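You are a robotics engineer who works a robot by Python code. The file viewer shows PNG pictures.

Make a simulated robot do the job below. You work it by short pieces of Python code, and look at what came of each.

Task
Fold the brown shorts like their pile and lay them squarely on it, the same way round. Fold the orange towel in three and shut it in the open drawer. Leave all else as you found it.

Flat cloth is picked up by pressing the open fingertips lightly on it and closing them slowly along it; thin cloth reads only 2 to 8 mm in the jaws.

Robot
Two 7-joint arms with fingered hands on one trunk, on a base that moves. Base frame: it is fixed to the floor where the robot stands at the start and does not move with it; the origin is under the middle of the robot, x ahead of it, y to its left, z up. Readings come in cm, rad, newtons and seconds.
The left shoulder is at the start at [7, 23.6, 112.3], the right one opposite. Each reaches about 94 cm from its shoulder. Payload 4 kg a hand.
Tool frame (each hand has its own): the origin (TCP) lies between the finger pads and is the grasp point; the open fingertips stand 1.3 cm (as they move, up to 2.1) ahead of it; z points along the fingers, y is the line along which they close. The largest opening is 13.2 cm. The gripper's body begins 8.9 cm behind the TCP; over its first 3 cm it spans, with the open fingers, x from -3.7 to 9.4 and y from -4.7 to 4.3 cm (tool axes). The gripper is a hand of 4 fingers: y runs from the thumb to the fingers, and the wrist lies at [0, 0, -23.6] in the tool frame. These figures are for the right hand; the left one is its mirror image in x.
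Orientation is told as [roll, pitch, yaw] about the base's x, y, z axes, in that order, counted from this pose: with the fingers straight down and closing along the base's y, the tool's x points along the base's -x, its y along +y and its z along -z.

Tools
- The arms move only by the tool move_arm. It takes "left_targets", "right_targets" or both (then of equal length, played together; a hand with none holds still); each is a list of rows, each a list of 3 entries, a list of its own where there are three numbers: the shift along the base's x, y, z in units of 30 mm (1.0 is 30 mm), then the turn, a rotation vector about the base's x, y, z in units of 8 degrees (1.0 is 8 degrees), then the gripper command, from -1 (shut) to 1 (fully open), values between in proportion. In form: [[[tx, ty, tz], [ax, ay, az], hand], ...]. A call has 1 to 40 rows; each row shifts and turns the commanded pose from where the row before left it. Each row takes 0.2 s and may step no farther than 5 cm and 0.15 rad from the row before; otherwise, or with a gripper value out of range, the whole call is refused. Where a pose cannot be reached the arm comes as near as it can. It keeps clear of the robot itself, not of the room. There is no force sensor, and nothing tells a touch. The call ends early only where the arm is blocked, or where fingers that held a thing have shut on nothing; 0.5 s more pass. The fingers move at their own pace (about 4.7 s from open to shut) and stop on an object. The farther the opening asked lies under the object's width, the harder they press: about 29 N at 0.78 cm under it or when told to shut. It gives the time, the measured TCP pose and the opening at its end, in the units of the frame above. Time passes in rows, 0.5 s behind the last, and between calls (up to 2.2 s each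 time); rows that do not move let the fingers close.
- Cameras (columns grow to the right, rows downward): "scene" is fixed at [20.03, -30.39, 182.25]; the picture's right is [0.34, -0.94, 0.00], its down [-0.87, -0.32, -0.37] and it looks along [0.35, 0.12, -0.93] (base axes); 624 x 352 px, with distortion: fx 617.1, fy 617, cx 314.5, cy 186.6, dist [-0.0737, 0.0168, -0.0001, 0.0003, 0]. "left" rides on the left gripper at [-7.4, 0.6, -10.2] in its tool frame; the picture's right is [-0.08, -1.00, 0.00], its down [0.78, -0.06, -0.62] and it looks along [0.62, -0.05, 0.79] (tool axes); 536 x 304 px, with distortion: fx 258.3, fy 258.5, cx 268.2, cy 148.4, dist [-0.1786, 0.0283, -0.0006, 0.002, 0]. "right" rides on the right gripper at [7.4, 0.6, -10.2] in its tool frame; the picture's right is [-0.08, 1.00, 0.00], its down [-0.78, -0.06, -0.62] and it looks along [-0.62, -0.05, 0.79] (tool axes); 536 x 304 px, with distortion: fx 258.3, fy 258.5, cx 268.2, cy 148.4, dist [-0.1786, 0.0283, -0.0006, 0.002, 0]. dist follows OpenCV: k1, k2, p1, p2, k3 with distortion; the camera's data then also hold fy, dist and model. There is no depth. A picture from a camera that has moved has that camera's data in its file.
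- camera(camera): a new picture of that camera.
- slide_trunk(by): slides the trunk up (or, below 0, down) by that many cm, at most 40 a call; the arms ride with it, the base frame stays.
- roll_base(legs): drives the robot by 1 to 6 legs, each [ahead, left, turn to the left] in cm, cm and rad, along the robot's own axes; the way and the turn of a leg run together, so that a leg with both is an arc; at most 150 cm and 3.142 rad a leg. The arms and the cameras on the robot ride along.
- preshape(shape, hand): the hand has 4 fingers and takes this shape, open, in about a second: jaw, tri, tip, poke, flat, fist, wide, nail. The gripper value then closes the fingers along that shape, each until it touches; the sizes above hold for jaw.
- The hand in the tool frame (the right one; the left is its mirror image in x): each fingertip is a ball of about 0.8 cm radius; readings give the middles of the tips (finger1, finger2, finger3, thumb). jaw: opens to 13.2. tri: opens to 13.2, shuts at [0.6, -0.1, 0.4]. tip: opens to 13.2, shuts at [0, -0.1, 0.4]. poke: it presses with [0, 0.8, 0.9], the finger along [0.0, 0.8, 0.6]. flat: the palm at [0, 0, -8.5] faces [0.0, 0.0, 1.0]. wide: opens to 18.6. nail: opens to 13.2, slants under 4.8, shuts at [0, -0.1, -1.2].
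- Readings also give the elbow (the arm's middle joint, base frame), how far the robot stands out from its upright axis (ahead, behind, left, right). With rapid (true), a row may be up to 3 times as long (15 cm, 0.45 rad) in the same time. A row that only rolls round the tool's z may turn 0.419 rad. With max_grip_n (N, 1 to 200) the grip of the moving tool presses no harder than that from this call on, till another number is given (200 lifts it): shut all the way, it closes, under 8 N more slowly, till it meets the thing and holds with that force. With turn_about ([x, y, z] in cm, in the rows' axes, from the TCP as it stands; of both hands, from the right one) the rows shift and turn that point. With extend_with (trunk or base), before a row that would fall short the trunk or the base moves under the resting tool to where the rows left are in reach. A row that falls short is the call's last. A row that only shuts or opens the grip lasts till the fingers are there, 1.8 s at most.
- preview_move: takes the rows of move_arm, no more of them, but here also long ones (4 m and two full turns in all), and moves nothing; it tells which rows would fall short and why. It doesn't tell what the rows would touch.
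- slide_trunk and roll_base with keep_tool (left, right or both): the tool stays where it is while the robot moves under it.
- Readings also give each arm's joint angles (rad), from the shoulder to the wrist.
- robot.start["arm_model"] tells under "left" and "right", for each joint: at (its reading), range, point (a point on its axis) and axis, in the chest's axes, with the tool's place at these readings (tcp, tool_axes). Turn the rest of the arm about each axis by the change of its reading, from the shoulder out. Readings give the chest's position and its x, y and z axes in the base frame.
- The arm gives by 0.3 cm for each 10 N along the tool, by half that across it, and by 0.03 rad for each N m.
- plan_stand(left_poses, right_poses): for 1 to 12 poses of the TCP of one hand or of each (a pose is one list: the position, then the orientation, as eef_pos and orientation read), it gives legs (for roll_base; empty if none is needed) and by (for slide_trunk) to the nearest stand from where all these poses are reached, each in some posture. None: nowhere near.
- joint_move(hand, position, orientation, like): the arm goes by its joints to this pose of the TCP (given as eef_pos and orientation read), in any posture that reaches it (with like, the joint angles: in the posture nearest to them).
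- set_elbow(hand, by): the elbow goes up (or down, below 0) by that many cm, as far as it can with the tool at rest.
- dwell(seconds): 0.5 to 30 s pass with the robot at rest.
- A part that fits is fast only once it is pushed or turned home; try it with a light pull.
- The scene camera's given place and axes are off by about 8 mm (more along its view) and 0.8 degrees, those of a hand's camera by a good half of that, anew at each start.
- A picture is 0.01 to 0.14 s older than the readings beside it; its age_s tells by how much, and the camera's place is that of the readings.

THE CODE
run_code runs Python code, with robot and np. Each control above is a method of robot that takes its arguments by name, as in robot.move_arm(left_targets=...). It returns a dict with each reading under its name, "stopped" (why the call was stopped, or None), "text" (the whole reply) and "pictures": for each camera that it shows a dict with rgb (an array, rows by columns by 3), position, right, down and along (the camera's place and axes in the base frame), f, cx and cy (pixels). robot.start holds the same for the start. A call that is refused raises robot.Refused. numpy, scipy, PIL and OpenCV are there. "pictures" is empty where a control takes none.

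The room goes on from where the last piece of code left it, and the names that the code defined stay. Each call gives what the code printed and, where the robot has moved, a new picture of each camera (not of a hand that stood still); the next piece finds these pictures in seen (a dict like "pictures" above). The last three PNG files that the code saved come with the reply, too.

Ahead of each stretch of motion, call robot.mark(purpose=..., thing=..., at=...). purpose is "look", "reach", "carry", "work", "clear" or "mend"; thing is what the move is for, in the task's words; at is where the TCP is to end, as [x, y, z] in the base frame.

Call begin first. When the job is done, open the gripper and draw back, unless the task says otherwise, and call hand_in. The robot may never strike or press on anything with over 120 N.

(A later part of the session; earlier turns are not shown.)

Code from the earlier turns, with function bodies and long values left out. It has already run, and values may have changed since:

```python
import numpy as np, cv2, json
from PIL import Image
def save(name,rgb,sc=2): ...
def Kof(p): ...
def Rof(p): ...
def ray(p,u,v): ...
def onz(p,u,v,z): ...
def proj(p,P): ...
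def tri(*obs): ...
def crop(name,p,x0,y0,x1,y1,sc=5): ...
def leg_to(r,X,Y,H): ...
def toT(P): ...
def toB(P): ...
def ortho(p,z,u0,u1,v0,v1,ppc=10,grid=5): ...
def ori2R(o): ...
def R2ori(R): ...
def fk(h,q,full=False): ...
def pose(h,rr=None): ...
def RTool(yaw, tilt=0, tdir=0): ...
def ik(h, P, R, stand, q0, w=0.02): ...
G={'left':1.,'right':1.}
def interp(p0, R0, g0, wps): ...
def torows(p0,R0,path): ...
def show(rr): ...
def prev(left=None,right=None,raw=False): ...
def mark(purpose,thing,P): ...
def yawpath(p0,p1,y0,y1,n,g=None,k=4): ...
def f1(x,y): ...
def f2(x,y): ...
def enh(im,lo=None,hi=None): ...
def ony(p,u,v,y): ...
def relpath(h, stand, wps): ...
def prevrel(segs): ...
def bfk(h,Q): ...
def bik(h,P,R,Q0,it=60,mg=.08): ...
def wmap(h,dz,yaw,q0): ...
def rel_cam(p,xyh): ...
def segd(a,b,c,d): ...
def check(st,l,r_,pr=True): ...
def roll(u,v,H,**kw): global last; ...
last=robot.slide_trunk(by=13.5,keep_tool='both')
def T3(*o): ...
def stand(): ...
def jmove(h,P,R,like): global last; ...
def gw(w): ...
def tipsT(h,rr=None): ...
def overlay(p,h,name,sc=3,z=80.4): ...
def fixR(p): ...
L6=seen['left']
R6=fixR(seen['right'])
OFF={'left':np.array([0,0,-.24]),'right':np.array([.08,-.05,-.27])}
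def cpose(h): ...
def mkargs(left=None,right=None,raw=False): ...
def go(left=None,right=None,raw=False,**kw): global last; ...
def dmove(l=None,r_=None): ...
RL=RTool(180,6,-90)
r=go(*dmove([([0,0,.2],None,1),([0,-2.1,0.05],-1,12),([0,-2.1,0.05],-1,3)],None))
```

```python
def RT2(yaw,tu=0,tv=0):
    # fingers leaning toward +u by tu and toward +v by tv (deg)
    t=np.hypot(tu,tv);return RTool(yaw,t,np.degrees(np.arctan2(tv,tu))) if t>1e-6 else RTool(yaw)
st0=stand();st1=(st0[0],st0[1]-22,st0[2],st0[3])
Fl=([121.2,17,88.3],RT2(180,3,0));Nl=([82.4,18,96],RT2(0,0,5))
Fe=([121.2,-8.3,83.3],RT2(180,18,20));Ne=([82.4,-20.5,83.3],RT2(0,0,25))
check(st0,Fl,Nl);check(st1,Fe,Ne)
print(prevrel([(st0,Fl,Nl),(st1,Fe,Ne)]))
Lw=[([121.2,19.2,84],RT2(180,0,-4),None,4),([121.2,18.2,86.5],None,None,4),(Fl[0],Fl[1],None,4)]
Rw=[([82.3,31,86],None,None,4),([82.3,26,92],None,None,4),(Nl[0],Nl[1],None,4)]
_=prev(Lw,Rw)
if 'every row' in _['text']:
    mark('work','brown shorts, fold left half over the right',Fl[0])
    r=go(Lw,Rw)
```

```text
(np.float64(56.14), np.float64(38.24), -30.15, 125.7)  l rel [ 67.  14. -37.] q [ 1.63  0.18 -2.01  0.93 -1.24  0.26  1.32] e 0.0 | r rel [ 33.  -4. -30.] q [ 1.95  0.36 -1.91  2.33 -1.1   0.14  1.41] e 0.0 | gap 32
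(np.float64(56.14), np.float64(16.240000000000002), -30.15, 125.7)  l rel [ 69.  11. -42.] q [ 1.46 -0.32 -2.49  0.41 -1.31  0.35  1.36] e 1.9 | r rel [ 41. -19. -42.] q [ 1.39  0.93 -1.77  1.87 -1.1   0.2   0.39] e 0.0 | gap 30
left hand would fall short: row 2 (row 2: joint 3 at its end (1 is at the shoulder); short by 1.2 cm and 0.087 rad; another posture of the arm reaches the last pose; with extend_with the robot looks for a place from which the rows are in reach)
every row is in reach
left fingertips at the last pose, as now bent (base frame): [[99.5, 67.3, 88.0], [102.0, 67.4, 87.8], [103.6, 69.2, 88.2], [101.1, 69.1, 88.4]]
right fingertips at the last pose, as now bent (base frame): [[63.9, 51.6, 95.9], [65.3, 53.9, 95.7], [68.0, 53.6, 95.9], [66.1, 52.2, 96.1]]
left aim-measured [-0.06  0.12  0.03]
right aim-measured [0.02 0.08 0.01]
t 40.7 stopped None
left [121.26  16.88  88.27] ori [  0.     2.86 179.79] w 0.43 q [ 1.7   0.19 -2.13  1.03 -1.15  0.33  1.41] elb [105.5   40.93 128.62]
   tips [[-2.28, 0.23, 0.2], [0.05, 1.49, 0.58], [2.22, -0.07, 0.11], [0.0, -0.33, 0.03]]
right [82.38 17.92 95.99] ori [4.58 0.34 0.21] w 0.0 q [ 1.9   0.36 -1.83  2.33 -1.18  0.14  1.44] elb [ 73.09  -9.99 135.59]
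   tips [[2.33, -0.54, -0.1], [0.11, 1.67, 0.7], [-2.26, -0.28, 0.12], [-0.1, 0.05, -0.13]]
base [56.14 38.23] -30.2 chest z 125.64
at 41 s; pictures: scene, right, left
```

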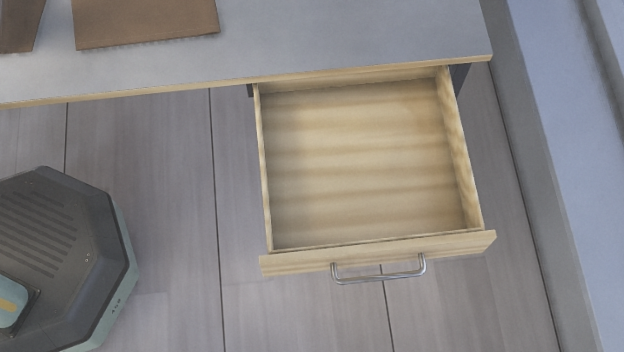

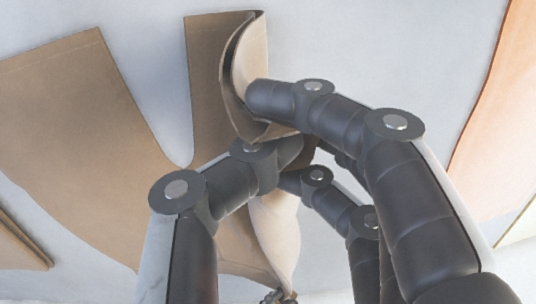

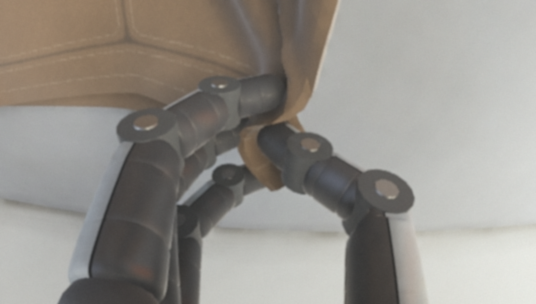

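```python
st1=(st0[0],st0[1]-21,st0[2],st0[3])
for tu,tv in[(18,12),(25,15),(10,10),(25,22),(30,25),(10,5)]:
    Fe=([121.2,-8.3,83.3],RT2(180,tu,tv))
    print(tu,tv,prevrel([(st1,Fe,Ne)]))
R7=fixR(seen['right']);L7=seen['left']
Image.fromarray(ortho(R7,80.3,70,130,-30,50,14)).save('a.png')
Image.fromarray(ortho(L7,80.3,112,132,-10,30,30,grid=2)).save('b.png')
```

```text
18 12 every row is in reach
25 15 every row is in reach
10 10 every row is in reach
25 22 left hand would fall short: row 1 (row 1: joint 3 at its end (1 is at the shoulder); short by 1.4 cm and 0.105 rad; another posture of the arm reaches the last pose; with extend_with the robot looks for a place from which the rows are in reach)
30 25 left hand would fall short: row 1 (row 1: joint 2, 3 at its end (1 is at the shoulder); short by 1.5 cm and 0.122 rad; another posture of the arm reaches the last pose; with extend_with the robot looks for a place from which the rows are in reach)
10 5 every row is in reach
at 41 s; pictures: scene, a.png, b.png
```

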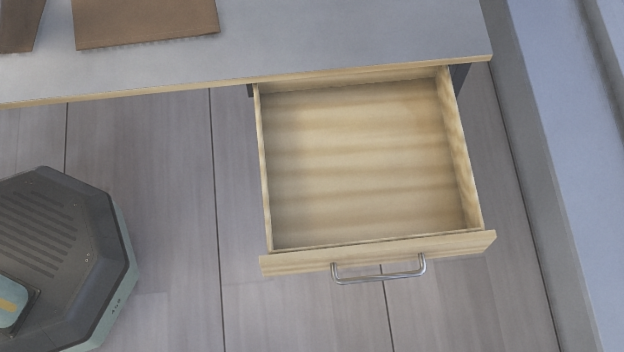

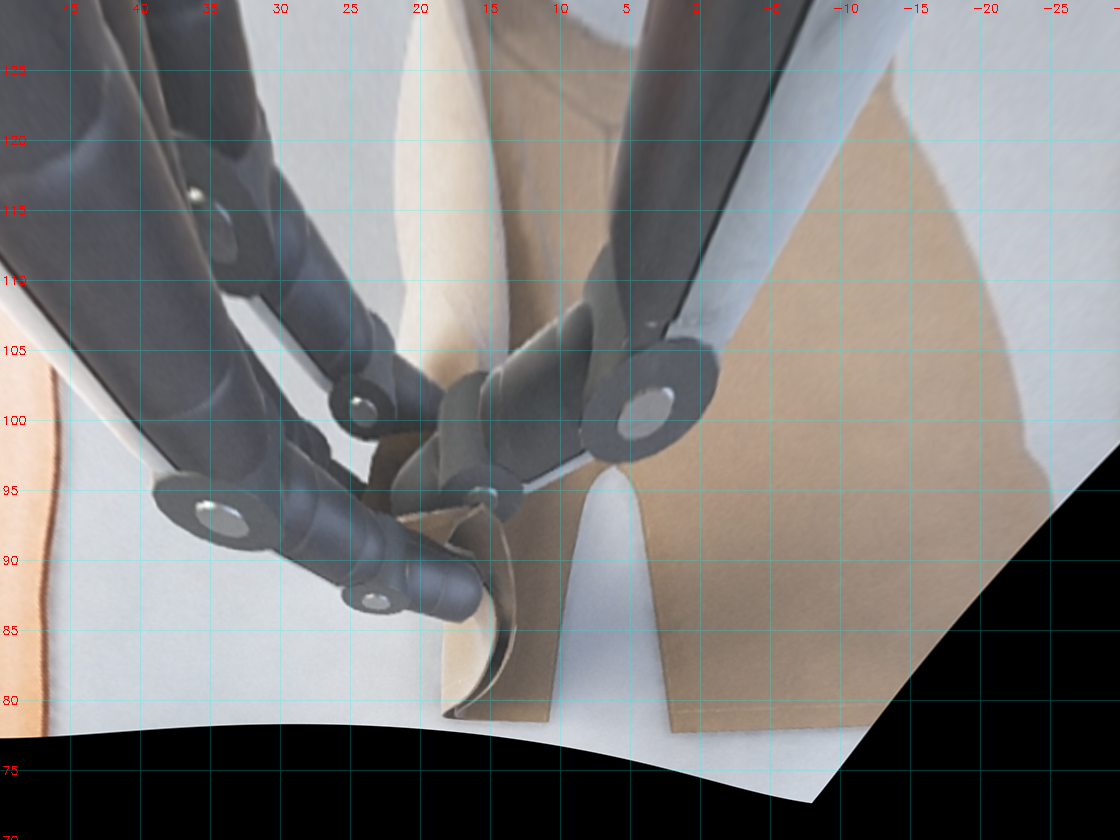

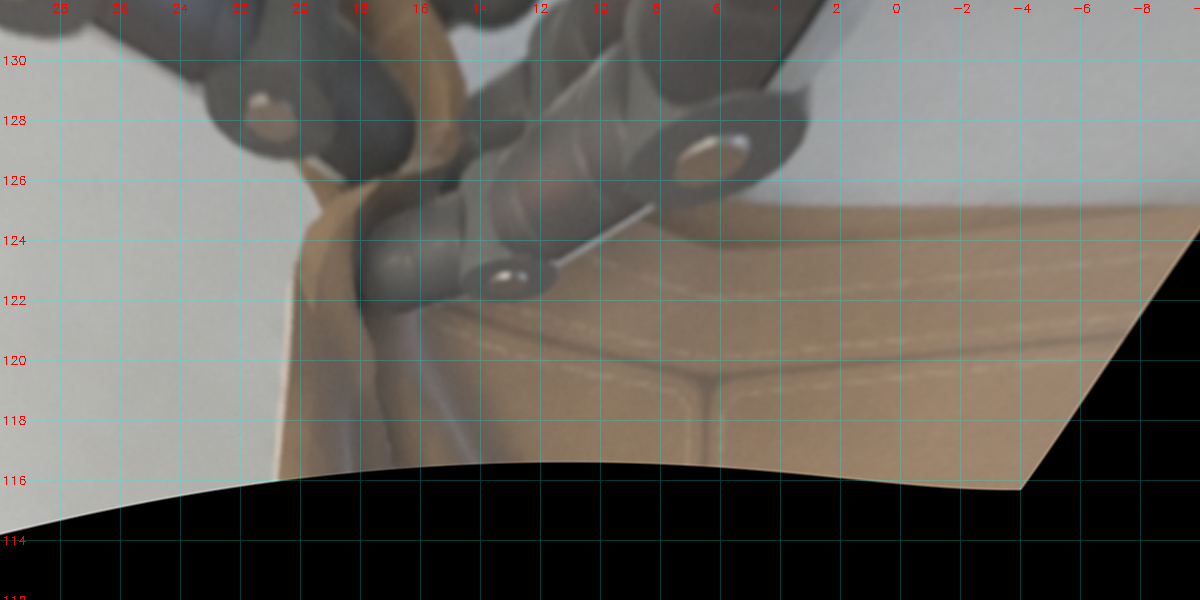

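```python
mark('work','brown shorts, fold left half over the right',[121.2,-8,83.3])
r=roll(st0[0],st0[1]-21,st0[2])
Lw=[([121.3,-6.3,86.2],RT2(180,9,6),None,6),([121.3,-8,83.3],RT2(180,14,12),None,6)]
Rw=[([82.4,-14,91],RT2(0,0,15),None,6),([82.4,-20.5,83.6],RT2(0,0,25),None,6)]
_=prev(Lw,Rw)
if 'every row' in _['text']: r=go(Lw,Rw)
```

```text
leg [ 10.55 -18.15   0.  ]
t 43.7 stopped None
left [120.83  -4.76  88.26] ori [  0.     2.98 179.79] w 0.28 q [ 1.7   0.19 -2.13  1.03 -1.15  0.33  1.41] elb [105.15  19.36 128.59]
   tips [[-2.28, 0.23, 0.2], [-0.01, 1.62, 0.58], [2.39, -0.26, 0.02], [0.05, -0.38, 0.0]]
right [81.97 -3.71 95.94] ori [4.58 0.34 0.1 ] w 0.0 q [ 1.9   0.35 -1.83  2.33 -1.18  0.14  1.44] elb [ 72.74 -31.56 135.59]
   tips [[2.33, -0.54, -0.1], [0.11, 1.67, 0.7], [-2.26, -0.28, 0.12], [-0.1, 0.05, -0.13]]
base [55.56 16.75] -30.3 chest z 125.64
every row is in reach
left fingertips at the last pose, as now bent (base frame): [[110.6, 45.3, 82.5], [113.3, 45.1, 82.4], [114.4, 47.5, 83.9], [112.4, 46.6, 83.4]]
right fingertips at the last pose, as now bent (base frame): [[81.2, 16.5, 83.4], [82.2, 19.7, 83.7], [85.2, 18.8, 83.4], [83.0, 18.1, 83.7]]
left aim-measured [0.15 0.44 0.1 ]
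right aim-measured [-0.13  0.04 -0.03]
t 46.9 stopped None
left [121.15  -8.44  83.2 ] ori [-12.38  13.41 178.41] w 0.28 q [ 1.49 -0.25 -2.45  0.45 -1.22  0.44  1.36] elb [ 96.33   7.55 120.79]
   tips [[-2.33, 0.43, 0.2], [-0.01, 1.62, 0.58], [2.39, -0.26, 0.02], [0.05, -0.38, 0.0]]
right [ 82.53 -20.54  83.63] ori [25.04 -0.17  0.33] w 0.0 q [ 1.62  0.89 -2.07  1.91 -0.92  0.27  0.47] elb [ 57.81 -41.26 125.51]
   tips [[2.33, -0.54, -0.1], [0.11, 1.67, 0.7], [-2.27, 0.14, 0.32], [-0.1, 0.05, -0.13]]
base [55.57 16.76] -30.3 chest z 125.77
at 47 s; pictures: scene, right, left
```

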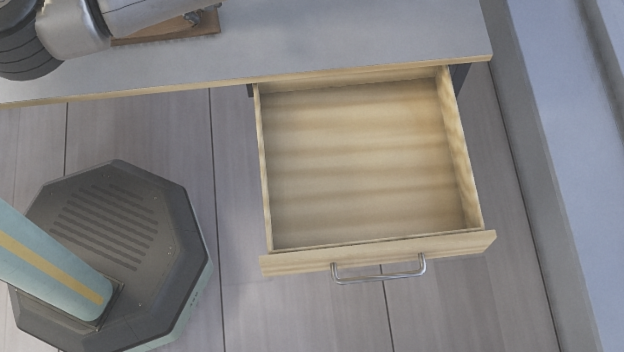

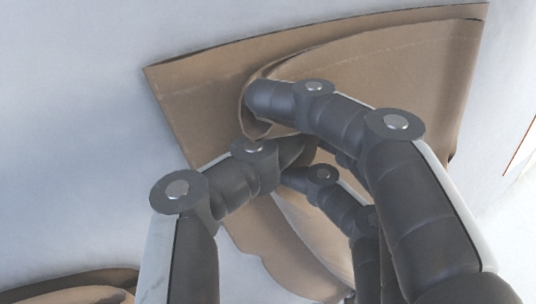

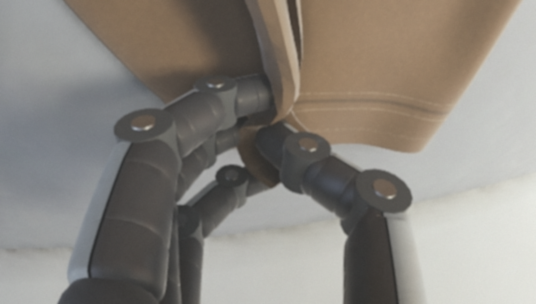

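```python
R8=fixR(seen['right']);L8=seen['left']
Image.fromarray(ortho(R8,80.5,72,128,-35,15,20,grid=2)).save('a.png')
Image.fromarray(ortho(L8,80.5,110,132,-20,14,35,grid=2)).save('b.png')
save('c.png',R8['rgb'],3)
```

```text
at 47 s; pictures: a.png, b.png, c.png
```

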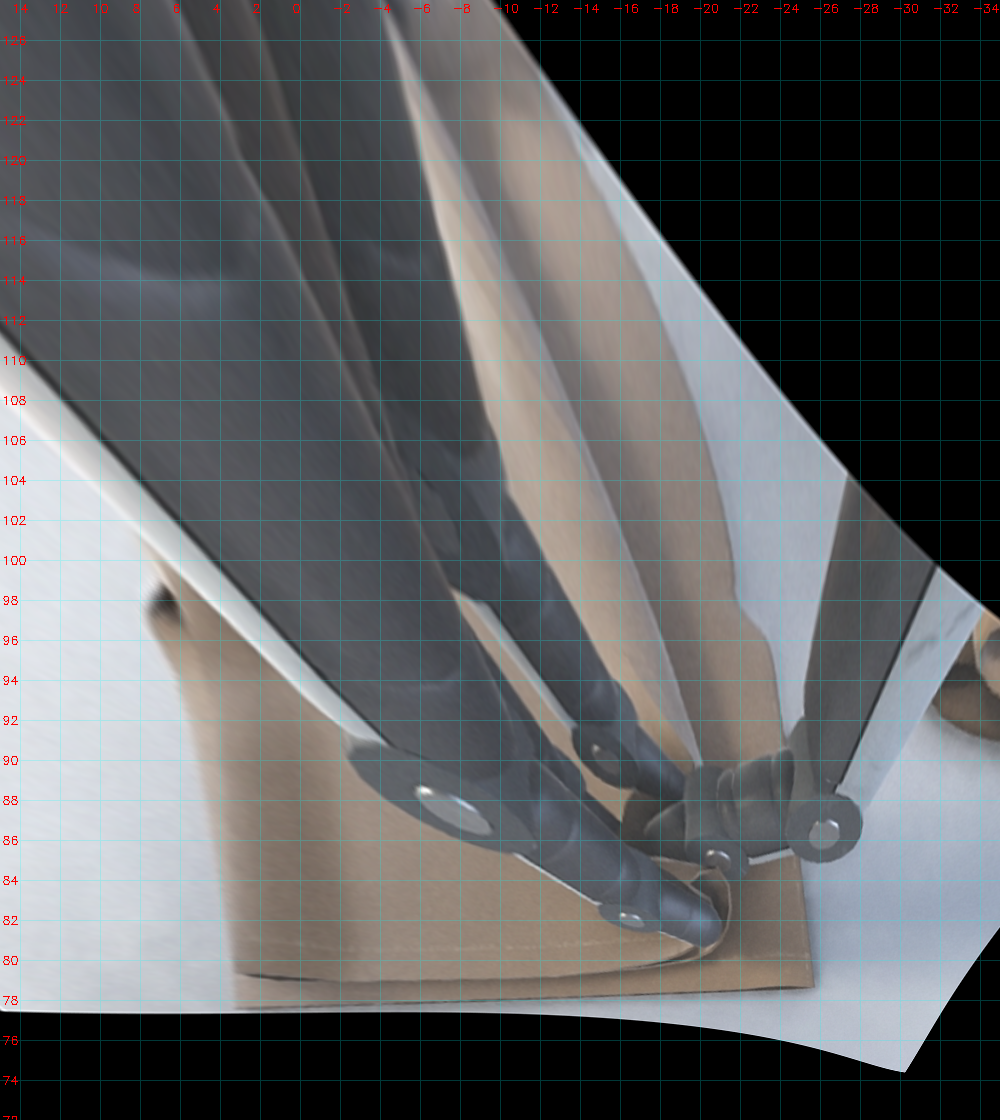

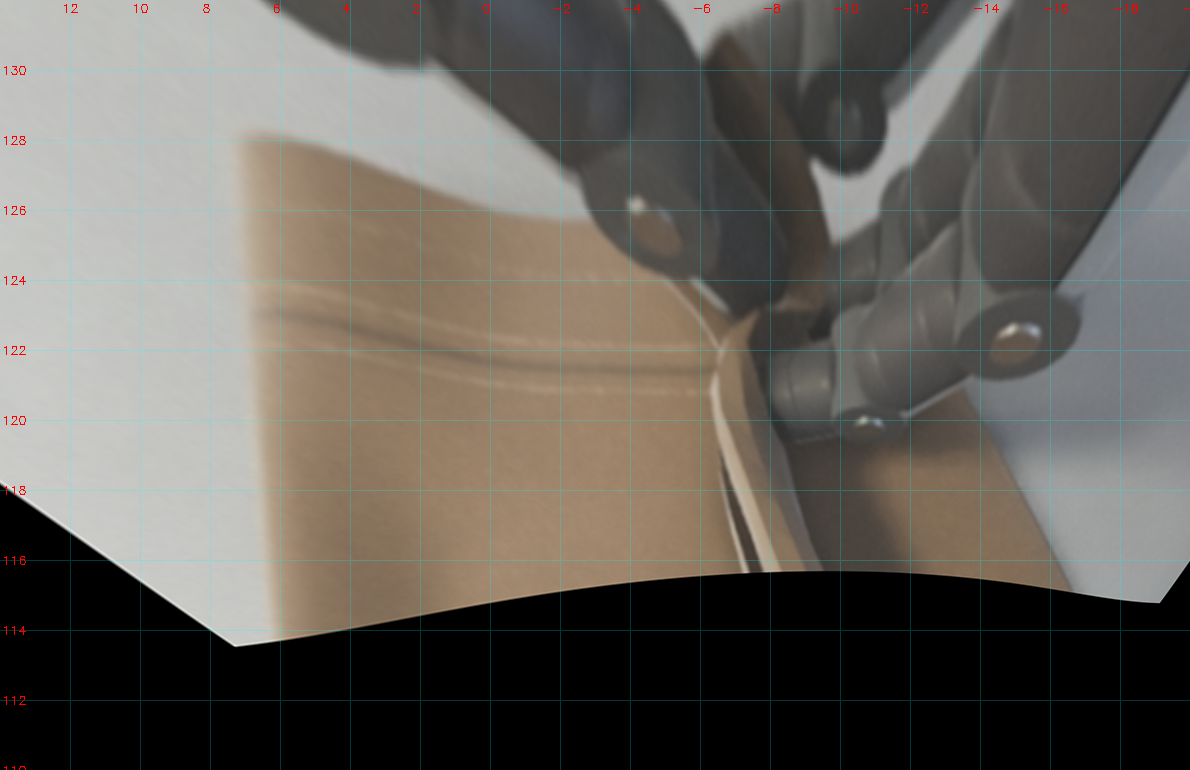

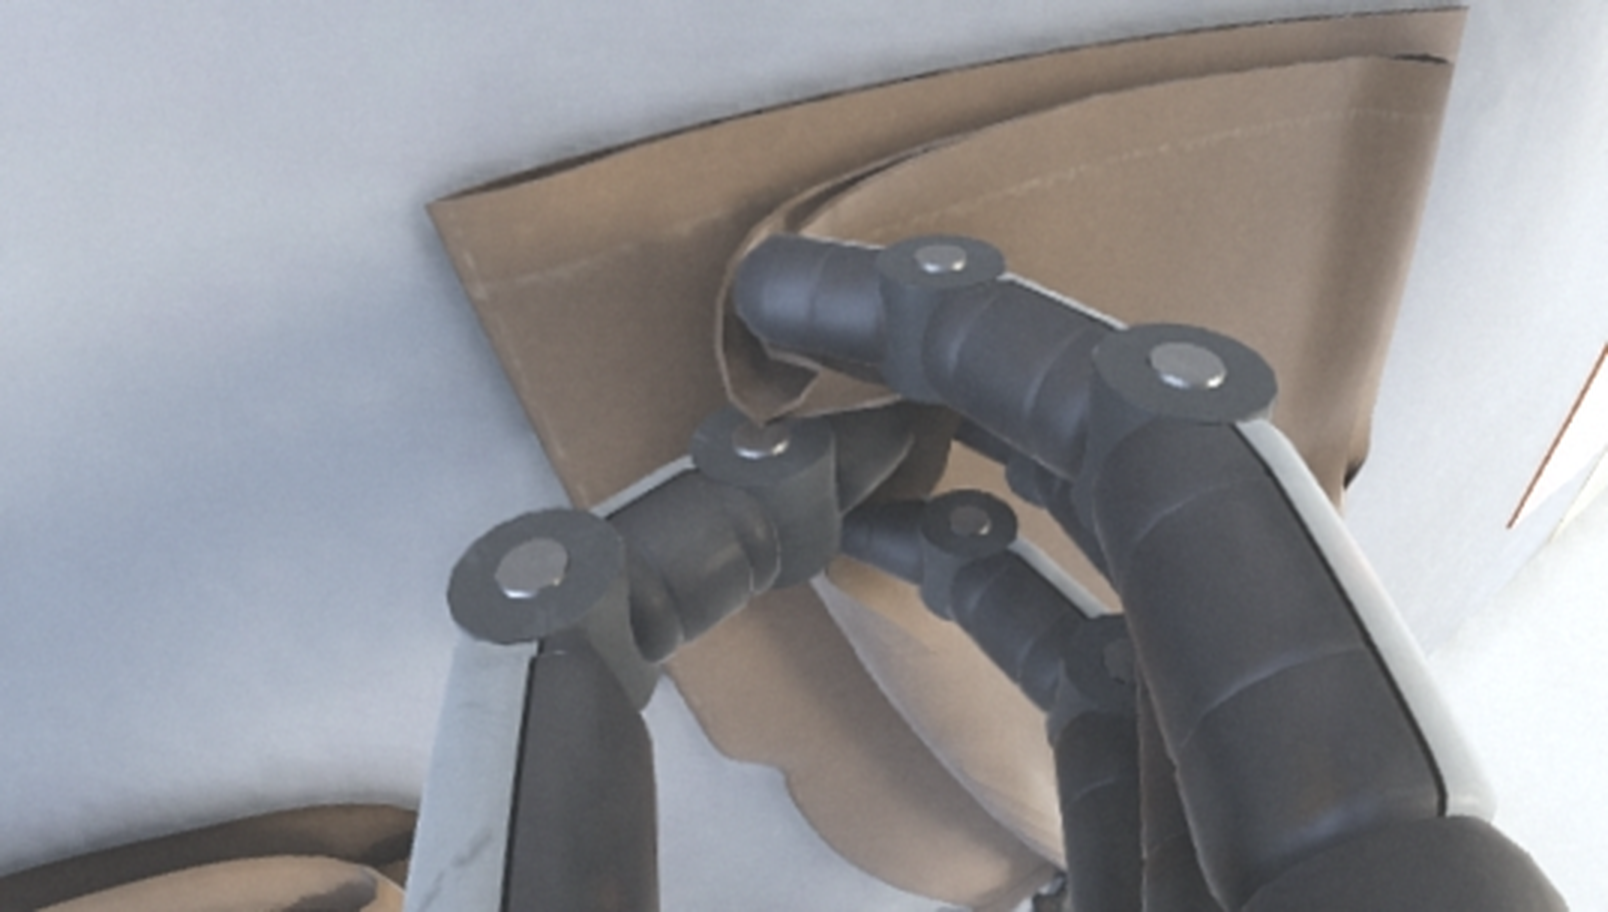

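```python
Lw=[([121.2,-9.6,83.0],RT2(180,13,8),gw(2.2),4),([121.2,-12.5,82.9],RT2(180,12,2),gw(4),4),([121.2,-15,83.0],RT2(180,12,-4),gw(5),3),([118,-14,88],RT2(175,10,-4),gw(6),3),([112,-8,97],RT2(160,3,0),gw(7.5),5)]
Rw=[([82.4,-21.8,83.3],RT2(0,0,18),gw(2.2),4),([82.4,-24.8,83.0],RT2(0,0,8),gw(4),4),([82.4,-27.6,83.0],RT2(0,0,0),gw(5),3),([82.4,-27,89],RT2(5,0,0),gw(6),3),([86,-23,98],RT2(20,0,0),gw(7.5),5)]
_=prev(Lw,Rw)
if 'every row' in _['text']:
    mark('clear','brown shorts',[112,-8,97])
    r=go(Lw,Rw)
```

```text
every row is in reach
left fingertips at the last pose, as now bent (base frame): [[101.9, 41.6, 96.7], [104.3, 40.7, 96.4], [106.4, 42.8, 97.1], [104.1, 42.6, 97.0]]
right fingertips at the last pose, as now bent (base frame): [[86.1, 15.3, 98.1], [86.1, 18.6, 97.3], [88.8, 19.1, 97.7], [87.2, 17.5, 98.1]]
left aim-measured [-0.05  0.1   0.02]
right aim-measured [ 0.02 -0.07  0.01]
t 52.0 stopped None
left [112.05  -8.1   96.98] ori [ -0.92   3.09 160.19] w 7.44 q [ 1.88  0.19 -2.01  1.35 -1.26  0.32  1.33] elb [104.14  19.76 134.9 ]
   tips [[-2.29, 4.47, 0.49], [0.01, 4.6, 0.44], [2.29, 4.54, 0.48], [0.05, -4.69, 0.41]]
right [ 85.98 -22.93  97.99] ori [ 0.17  0.11 19.52] w 7.41 q [ 2.01  0.68 -2.01  2.08 -1.27  0.22  0.48] elb [ 62.63 -37.82 136.81]
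   tips [[2.27, 4.51, 0.48], [-0.04, 4.52, 0.57], [-2.29, 4.54, 0.55], [0.0, -4.6, 0.35]]
base [55.57 16.76] -30.3 chest z 125.7
at 52 s; pictures: scene, right, left
```

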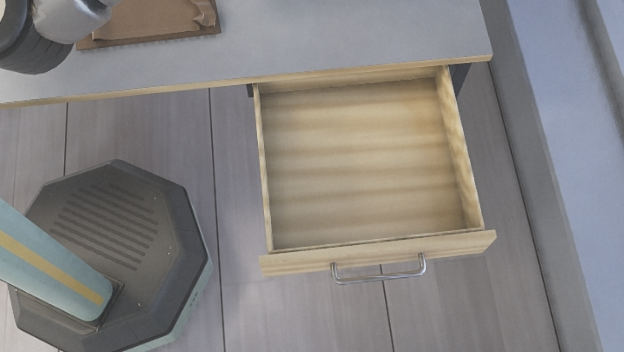

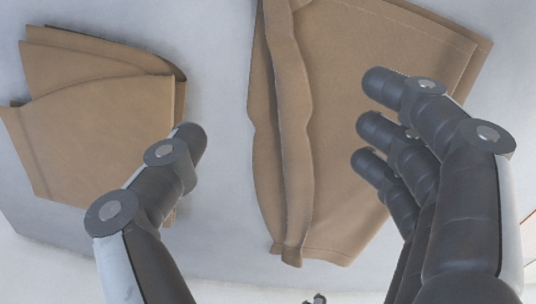

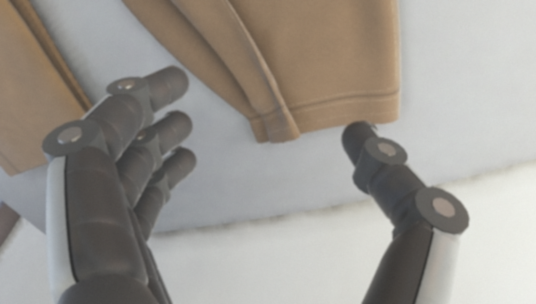

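```python
R9=fixR(seen['right']);L9=seen['left'];S9=seen['scene']
Image.fromarray(ortho(R9,81,74,130,-35,15,20,grid=2)).save('a.png')
Image.fromarray(ortho(L9,81,104,132,-22,12,35,grid=2)).save('b.png')
crop('c.png',S9,60,0,240,70,8)
```

```text
at 52 s; pictures: a.png, b.png, c.png
```

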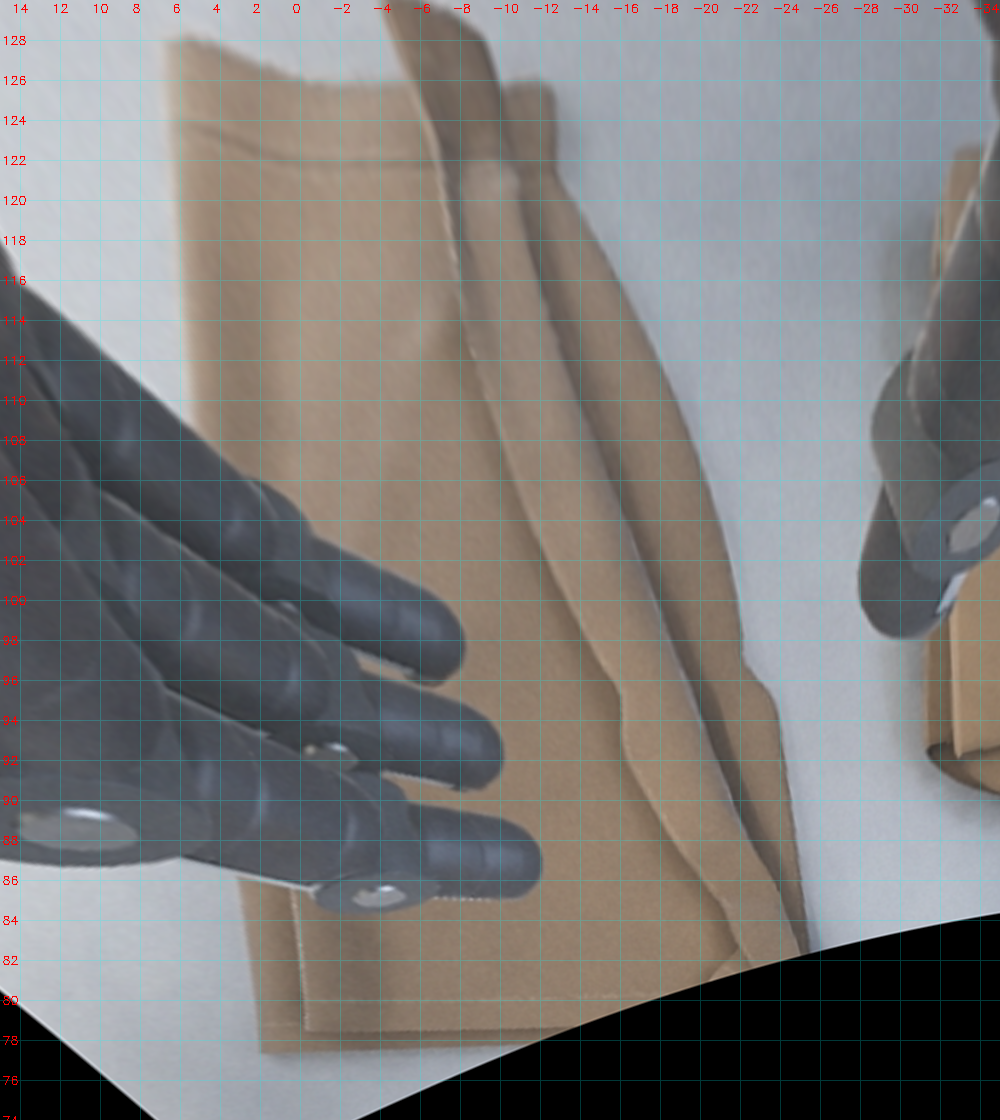

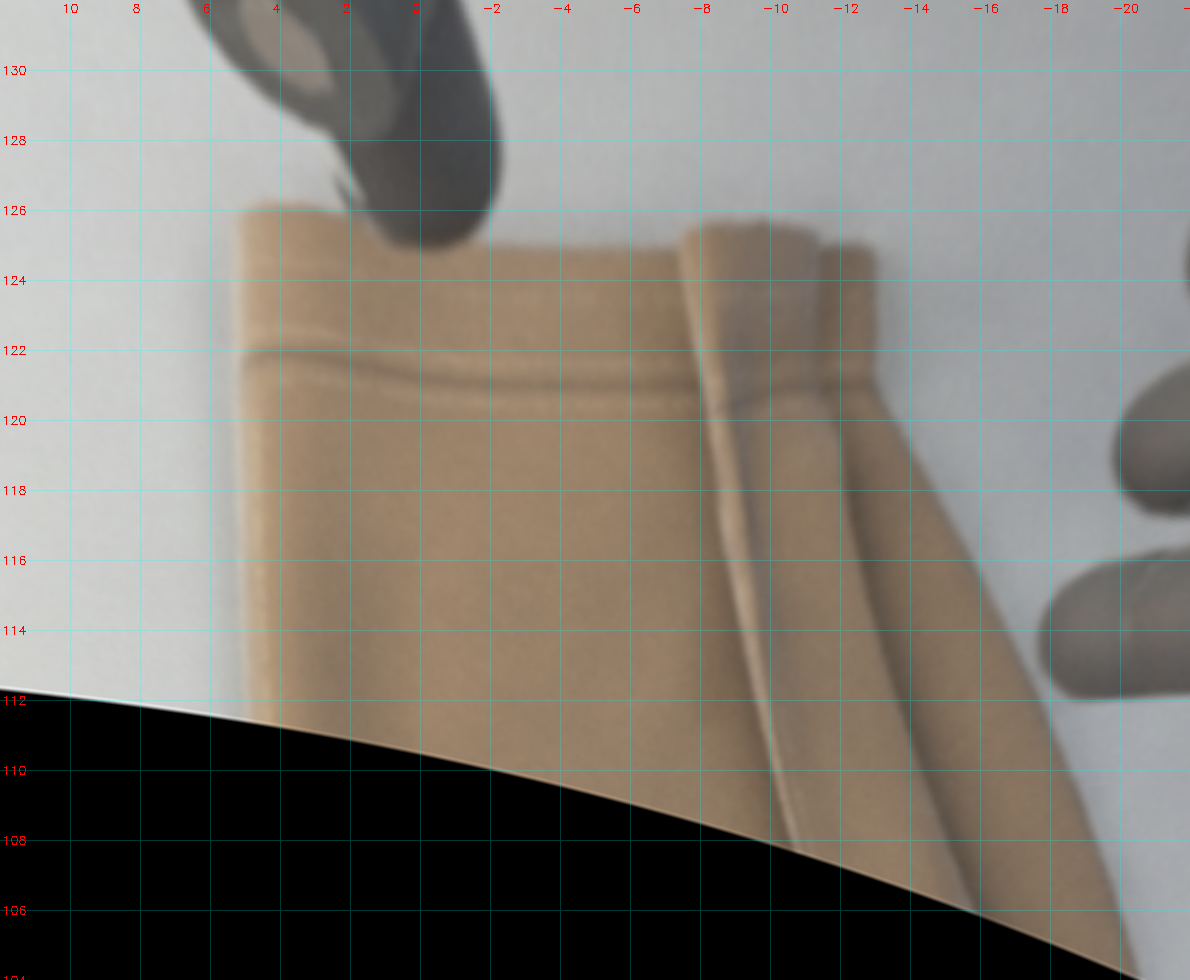

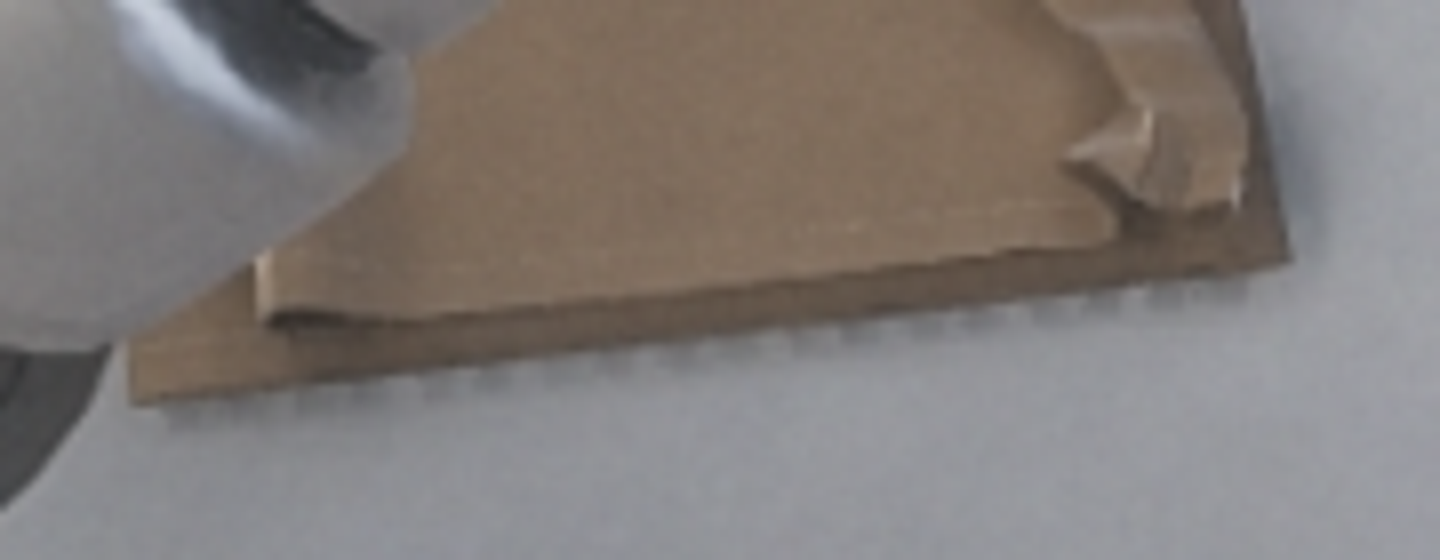

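```python
Lw=[([110,-4.8,88],RTool(92),gw(9),10),([110,-5.8,83.4],None,None,4),([110.6,-9.5,83.4],None,None,4),([111.4,-14,84.6],RT2(92,2,-3),None,4),([112,-18.5,84.6],RT2(92,4,-6),None,4),([109,-17,91],RT2(92,3,-3),None,3),([103,-6,97],RTool(90),None,5)]
Rw=[([88.2,-13.2,88],RTool(98),gw(9),10),([88.4,-14.2,83.4],None,None,4),([89.5,-17.8,83.4],None,None,4),([90.8,-22,84.6],None,None,4),([92,-26.3,84.8],None,None,4),([90,-26,91],None,None,3),([92,-27,97],RTool(90),None,5)]
_=prev(Lw,Rw)
if 'every row' in _['text']:
    mark('mend','brown shorts, smooth the turned-back edge',[112,-18.5,84.6])
    r=go(Lw,Rw)
```

```text
every row is in reach
left fingertips at the last pose, as now bent (base frame): [[90.1, 40.2, 96.5], [91.1, 38.1, 96.5], [92.1, 36.1, 96.5], [99.4, 42.2, 96.6]]
right fingertips at the last pose, as now bent (base frame): [[91.4, 12.5, 96.5], [90.4, 14.5, 96.5], [89.4, 16.6, 96.5], [98.5, 18.6, 96.6]]
left aim-measured [-0.11  0.06  0.04]
right aim-measured [ 0.04 -0.14 -0.01]
t 59.4 stopped None
left [103.11  -6.06  96.96] ori [ 0.11  0.29 89.77] w 8.96 q [ 1.94  0.25 -2.    1.69 -1.19  0.31  0.38] elb [104.28  21.9  137.  ]
   tips [[-2.26, 5.29, 0.62], [0.0, 5.3, 0.61], [2.28, 5.28, 0.46], [0.04, -5.39, 0.44]]
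right [ 91.96 -26.86  97.01] ori [-0.29 -0.11 90.34] w 8.96 q [ 2.    0.58 -2.1   1.8  -1.21  0.27 -0.92] elb [ 65.75 -36.24 136.99]
   tips [[2.25, 5.28, 0.61], [0.02, 5.34, 0.65], [-2.34, 5.26, 0.52], [-0.03, -5.39, 0.36]]
base [55.57 16.76] -30.3 chest z 125.71
at 59 s; pictures: scene, right, left
```

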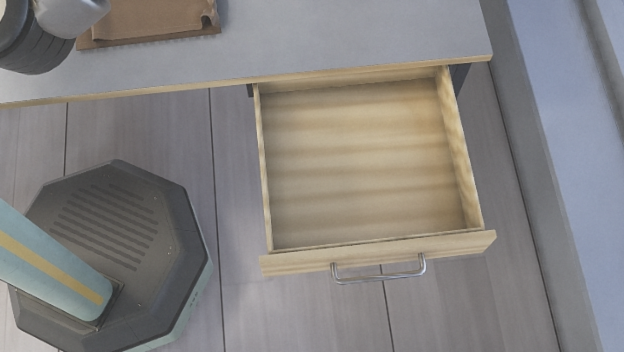

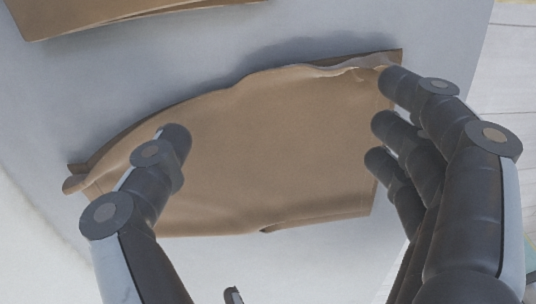

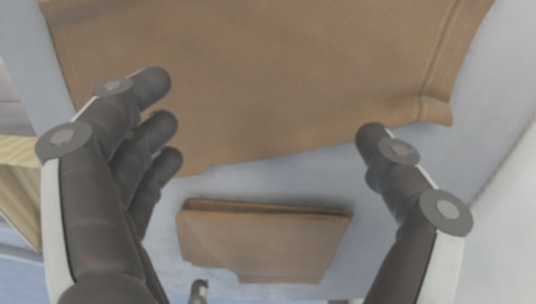

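```python
R10=fixR(seen['right']);L10=seen['left'];S10=seen['scene']
Image.fromarray(np.hstack([ortho(R10,81,72,132,-35,10,16,grid=2),ortho(L10,81,72,132,-35,10,16,grid=2)])).save('a.png')
a=cv2.resize(R10['rgb'][30:120,270:420],None,fx=8,fy=8,interpolation=cv2.INTER_CUBIC);b=cv2.resize(S10['rgb'][0:50,170:240],None,fx=12,fy=12,interpolation=cv2.INTER_CUBIC)
Image.fromarray(np.vstack([a,np.pad(b,((0,0),(0,360),(0,0)))])).save('b.png')
a=cv2.resize(R10['rgb'][130:220,50:140],None,fx=8,fy=8,interpolation=cv2.INTER_CUBIC);b=cv2.resize(L10['rgb'][60:150,385:475],None,fx=8,fy=8,interpolation=cv2.INTER_CUBIC)
Image.fromarray(np.hstack([a,b])).save('c.png')
```

```text
at 59 s; pictures: a.png, b.png, c.png
```

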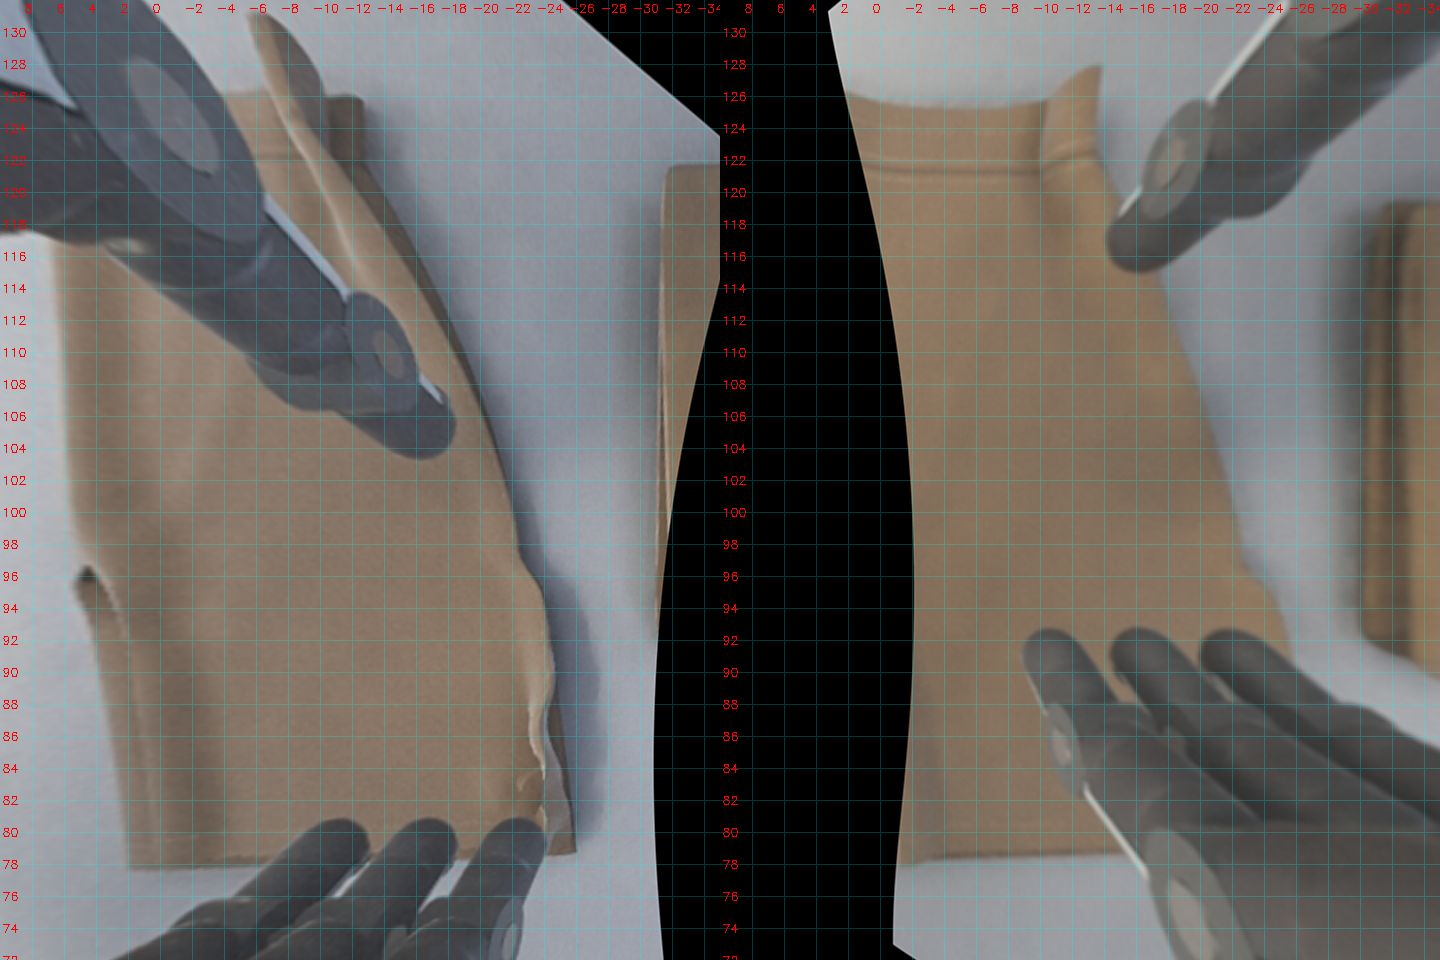

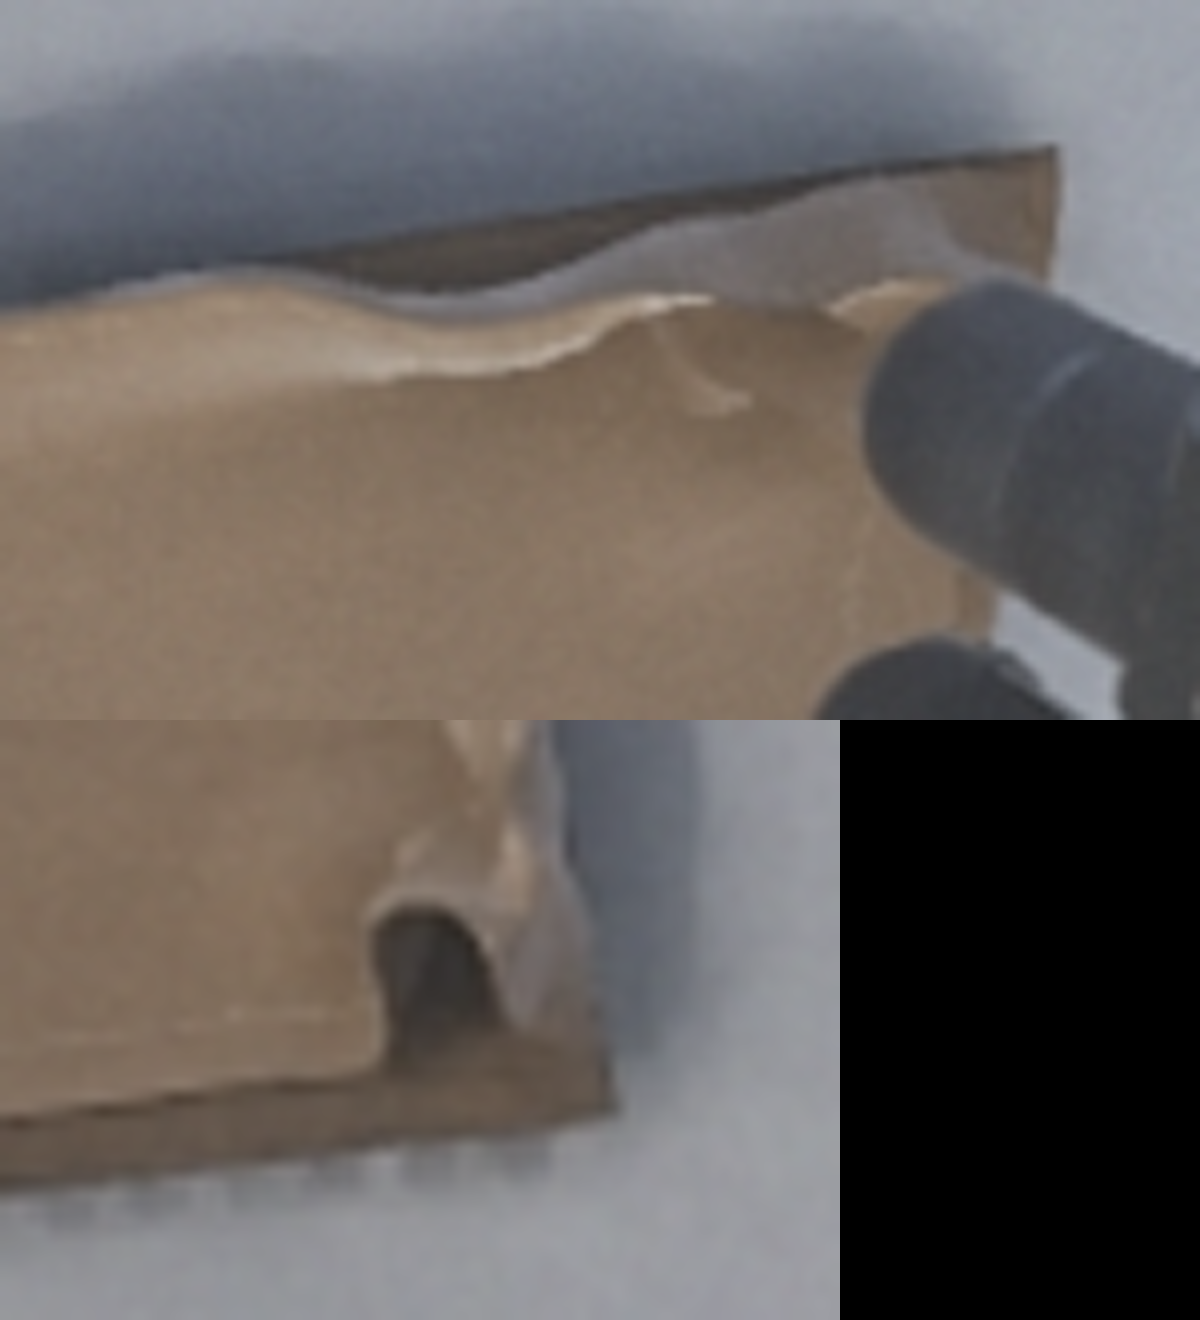

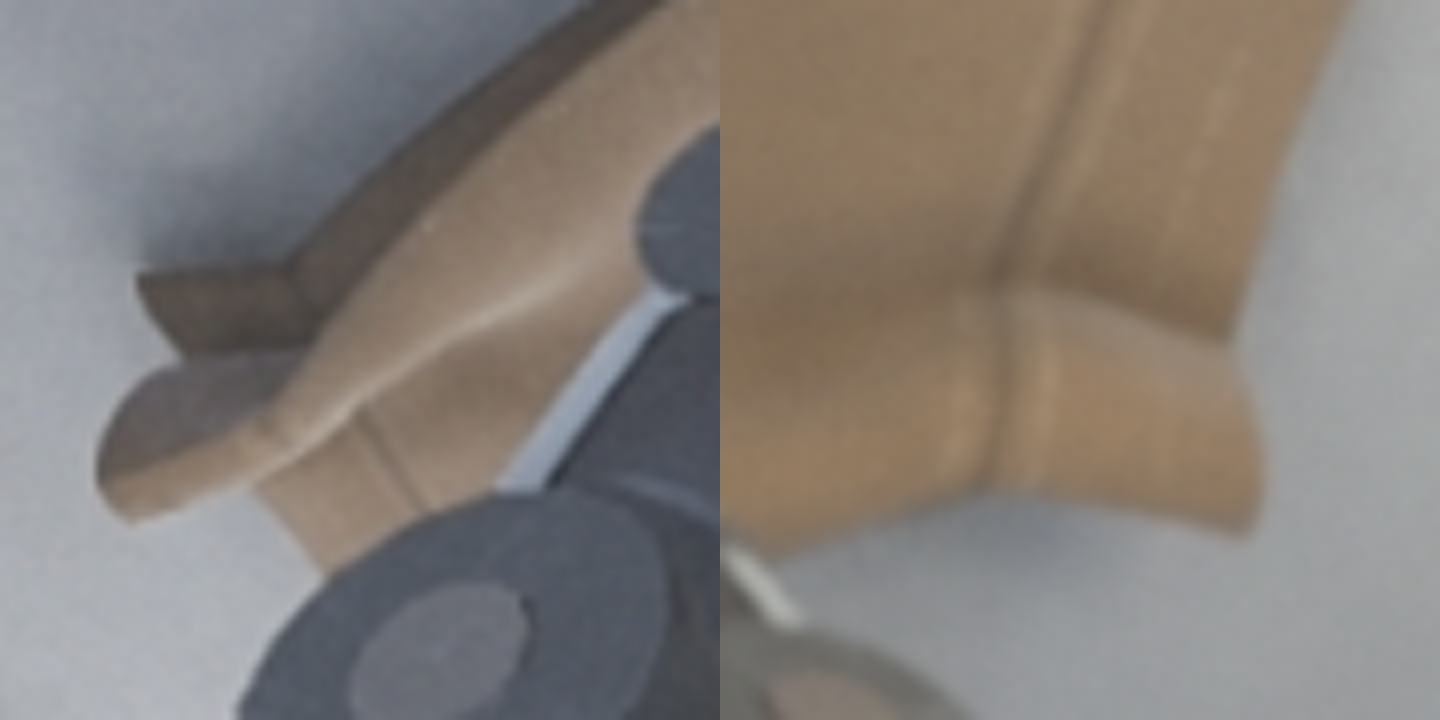

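```python
Lw=[([109,-14,86],RT2(90,-2,0),gw(7),8),([109.5,-14.3,82.9],None,None,3),([109.5,-14.3,81.8],None,None,3)]
Rw=[([93,-22.7,86],RTool(90),gw(5),8),([93.5,-22.5,83.2],None,None,3),([93.5,-22.5,82.1],None,None,3)]
_=prev(Lw,Rw)
if 'every row' in _['text']:
    mark('mend','brown shorts, smooth the creased corners',[109.5,-14.3,81.8])
    r=go(Lw,Rw)
```

```text
every row is in reach
left fingertips at the last pose, as now bent (base frame): [[98.8, 35.2, 81.3], [99.8, 33.1, 81.3], [100.9, 31.1, 81.4], [109.4, 37.9, 81.2]]
right fingertips at the last pose, as now bent (base frame): [[90.0, 16.8, 81.5], [89.0, 18.9, 81.5], [88.0, 21.0, 81.6], [98.6, 23.6, 81.6]]
left aim-measured [-0.    0.11  0.13]
right aim-measured [ 0.05 -0.2  -0.05]
t 62.8 stopped None
left [109.5  -14.41  81.67] ori [ 2.01 -0.17 90.28] w 7.04 q [ 1.59 -0.11 -2.23  0.9  -1.04  0.44  0.07] elb [ 99.89  10.71 124.5 ]
   tips [[-2.34, 4.33, 0.55], [0.02, 4.26, 0.64], [2.24, 4.27, 0.46], [-0.02, -4.52, 0.3]]
right [ 93.45 -22.3   82.15] ori [ 0.17  0.23 89.82] w 4.99 q [ 1.71  0.42 -2.17  1.68 -1.02  0.07 -0.85] elb [ 72.07 -34.   128.3 ]
   tips [[2.19, 3.31, 0.44], [-0.05, 3.3, 0.5], [-2.31, 3.29, 0.52], [-0.03, -3.43, 0.31]]
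base [55.57 16.76] -30.3 chest z 125.59
at 63 s; pictures: scene, right, left
```

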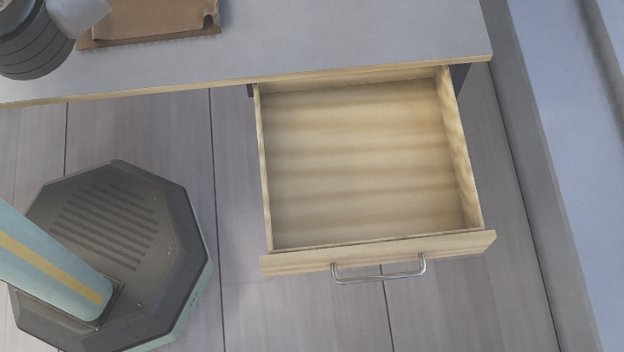

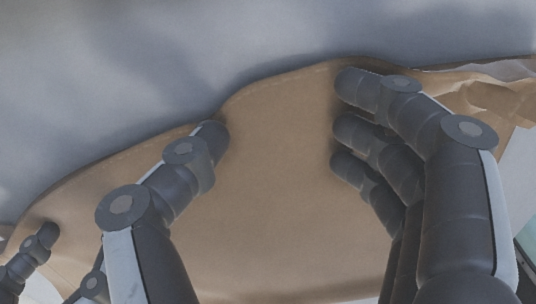

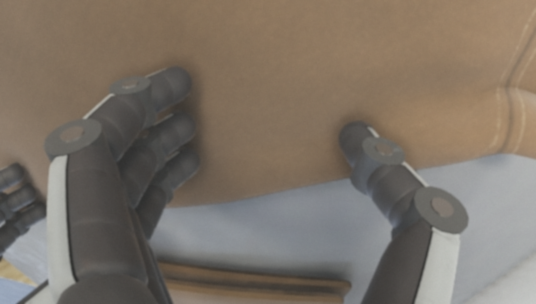

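```python
Lw=[([115,-13,81.85],None,None,6),([121,-11.8,81.9],RT2(90,1,0),None,7),([120,-11,86],RT2(90,2,0),None,3),([103,-1,95],RTool(90),gw(9),8)]
Rw=[([86,-23.2,82.2],None,None,6),([78.5,-23.8,82.2],None,None,7),([78.5,-23.8,87],None,None,3),([94,-22,95],RTool(90),gw(9),8)]
_=prev(Lw,Rw)
if 'every row' in _['text']:
    mark('mend','brown shorts, smooth the creased corners',[121,-11.8,81.9])
    r=go(Lw,Rw)
```

```text
left hand would fall short: row 12, 13 (row 12: joint 3 at its end (1 is at the shoulder); short by 0.7 cm and 0.0 rad; another posture of the arm reaches the last pose; with extend_with the robot looks for a place from which the rows are in reach)
left fingertips at the last pose, as now bent (base frame): [[88.0, 44.7, 94.4], [89.0, 42.6, 94.3], [90.0, 40.6, 94.4], [96.9, 46.5, 94.7]]
right fingertips at the last pose, as now bent (base frame): [[92.0, 18.4, 94.5], [91.0, 20.4, 94.5], [90.0, 22.5, 94.5], [97.0, 23.4, 94.7]]
at 63 s; pictures: scene
```

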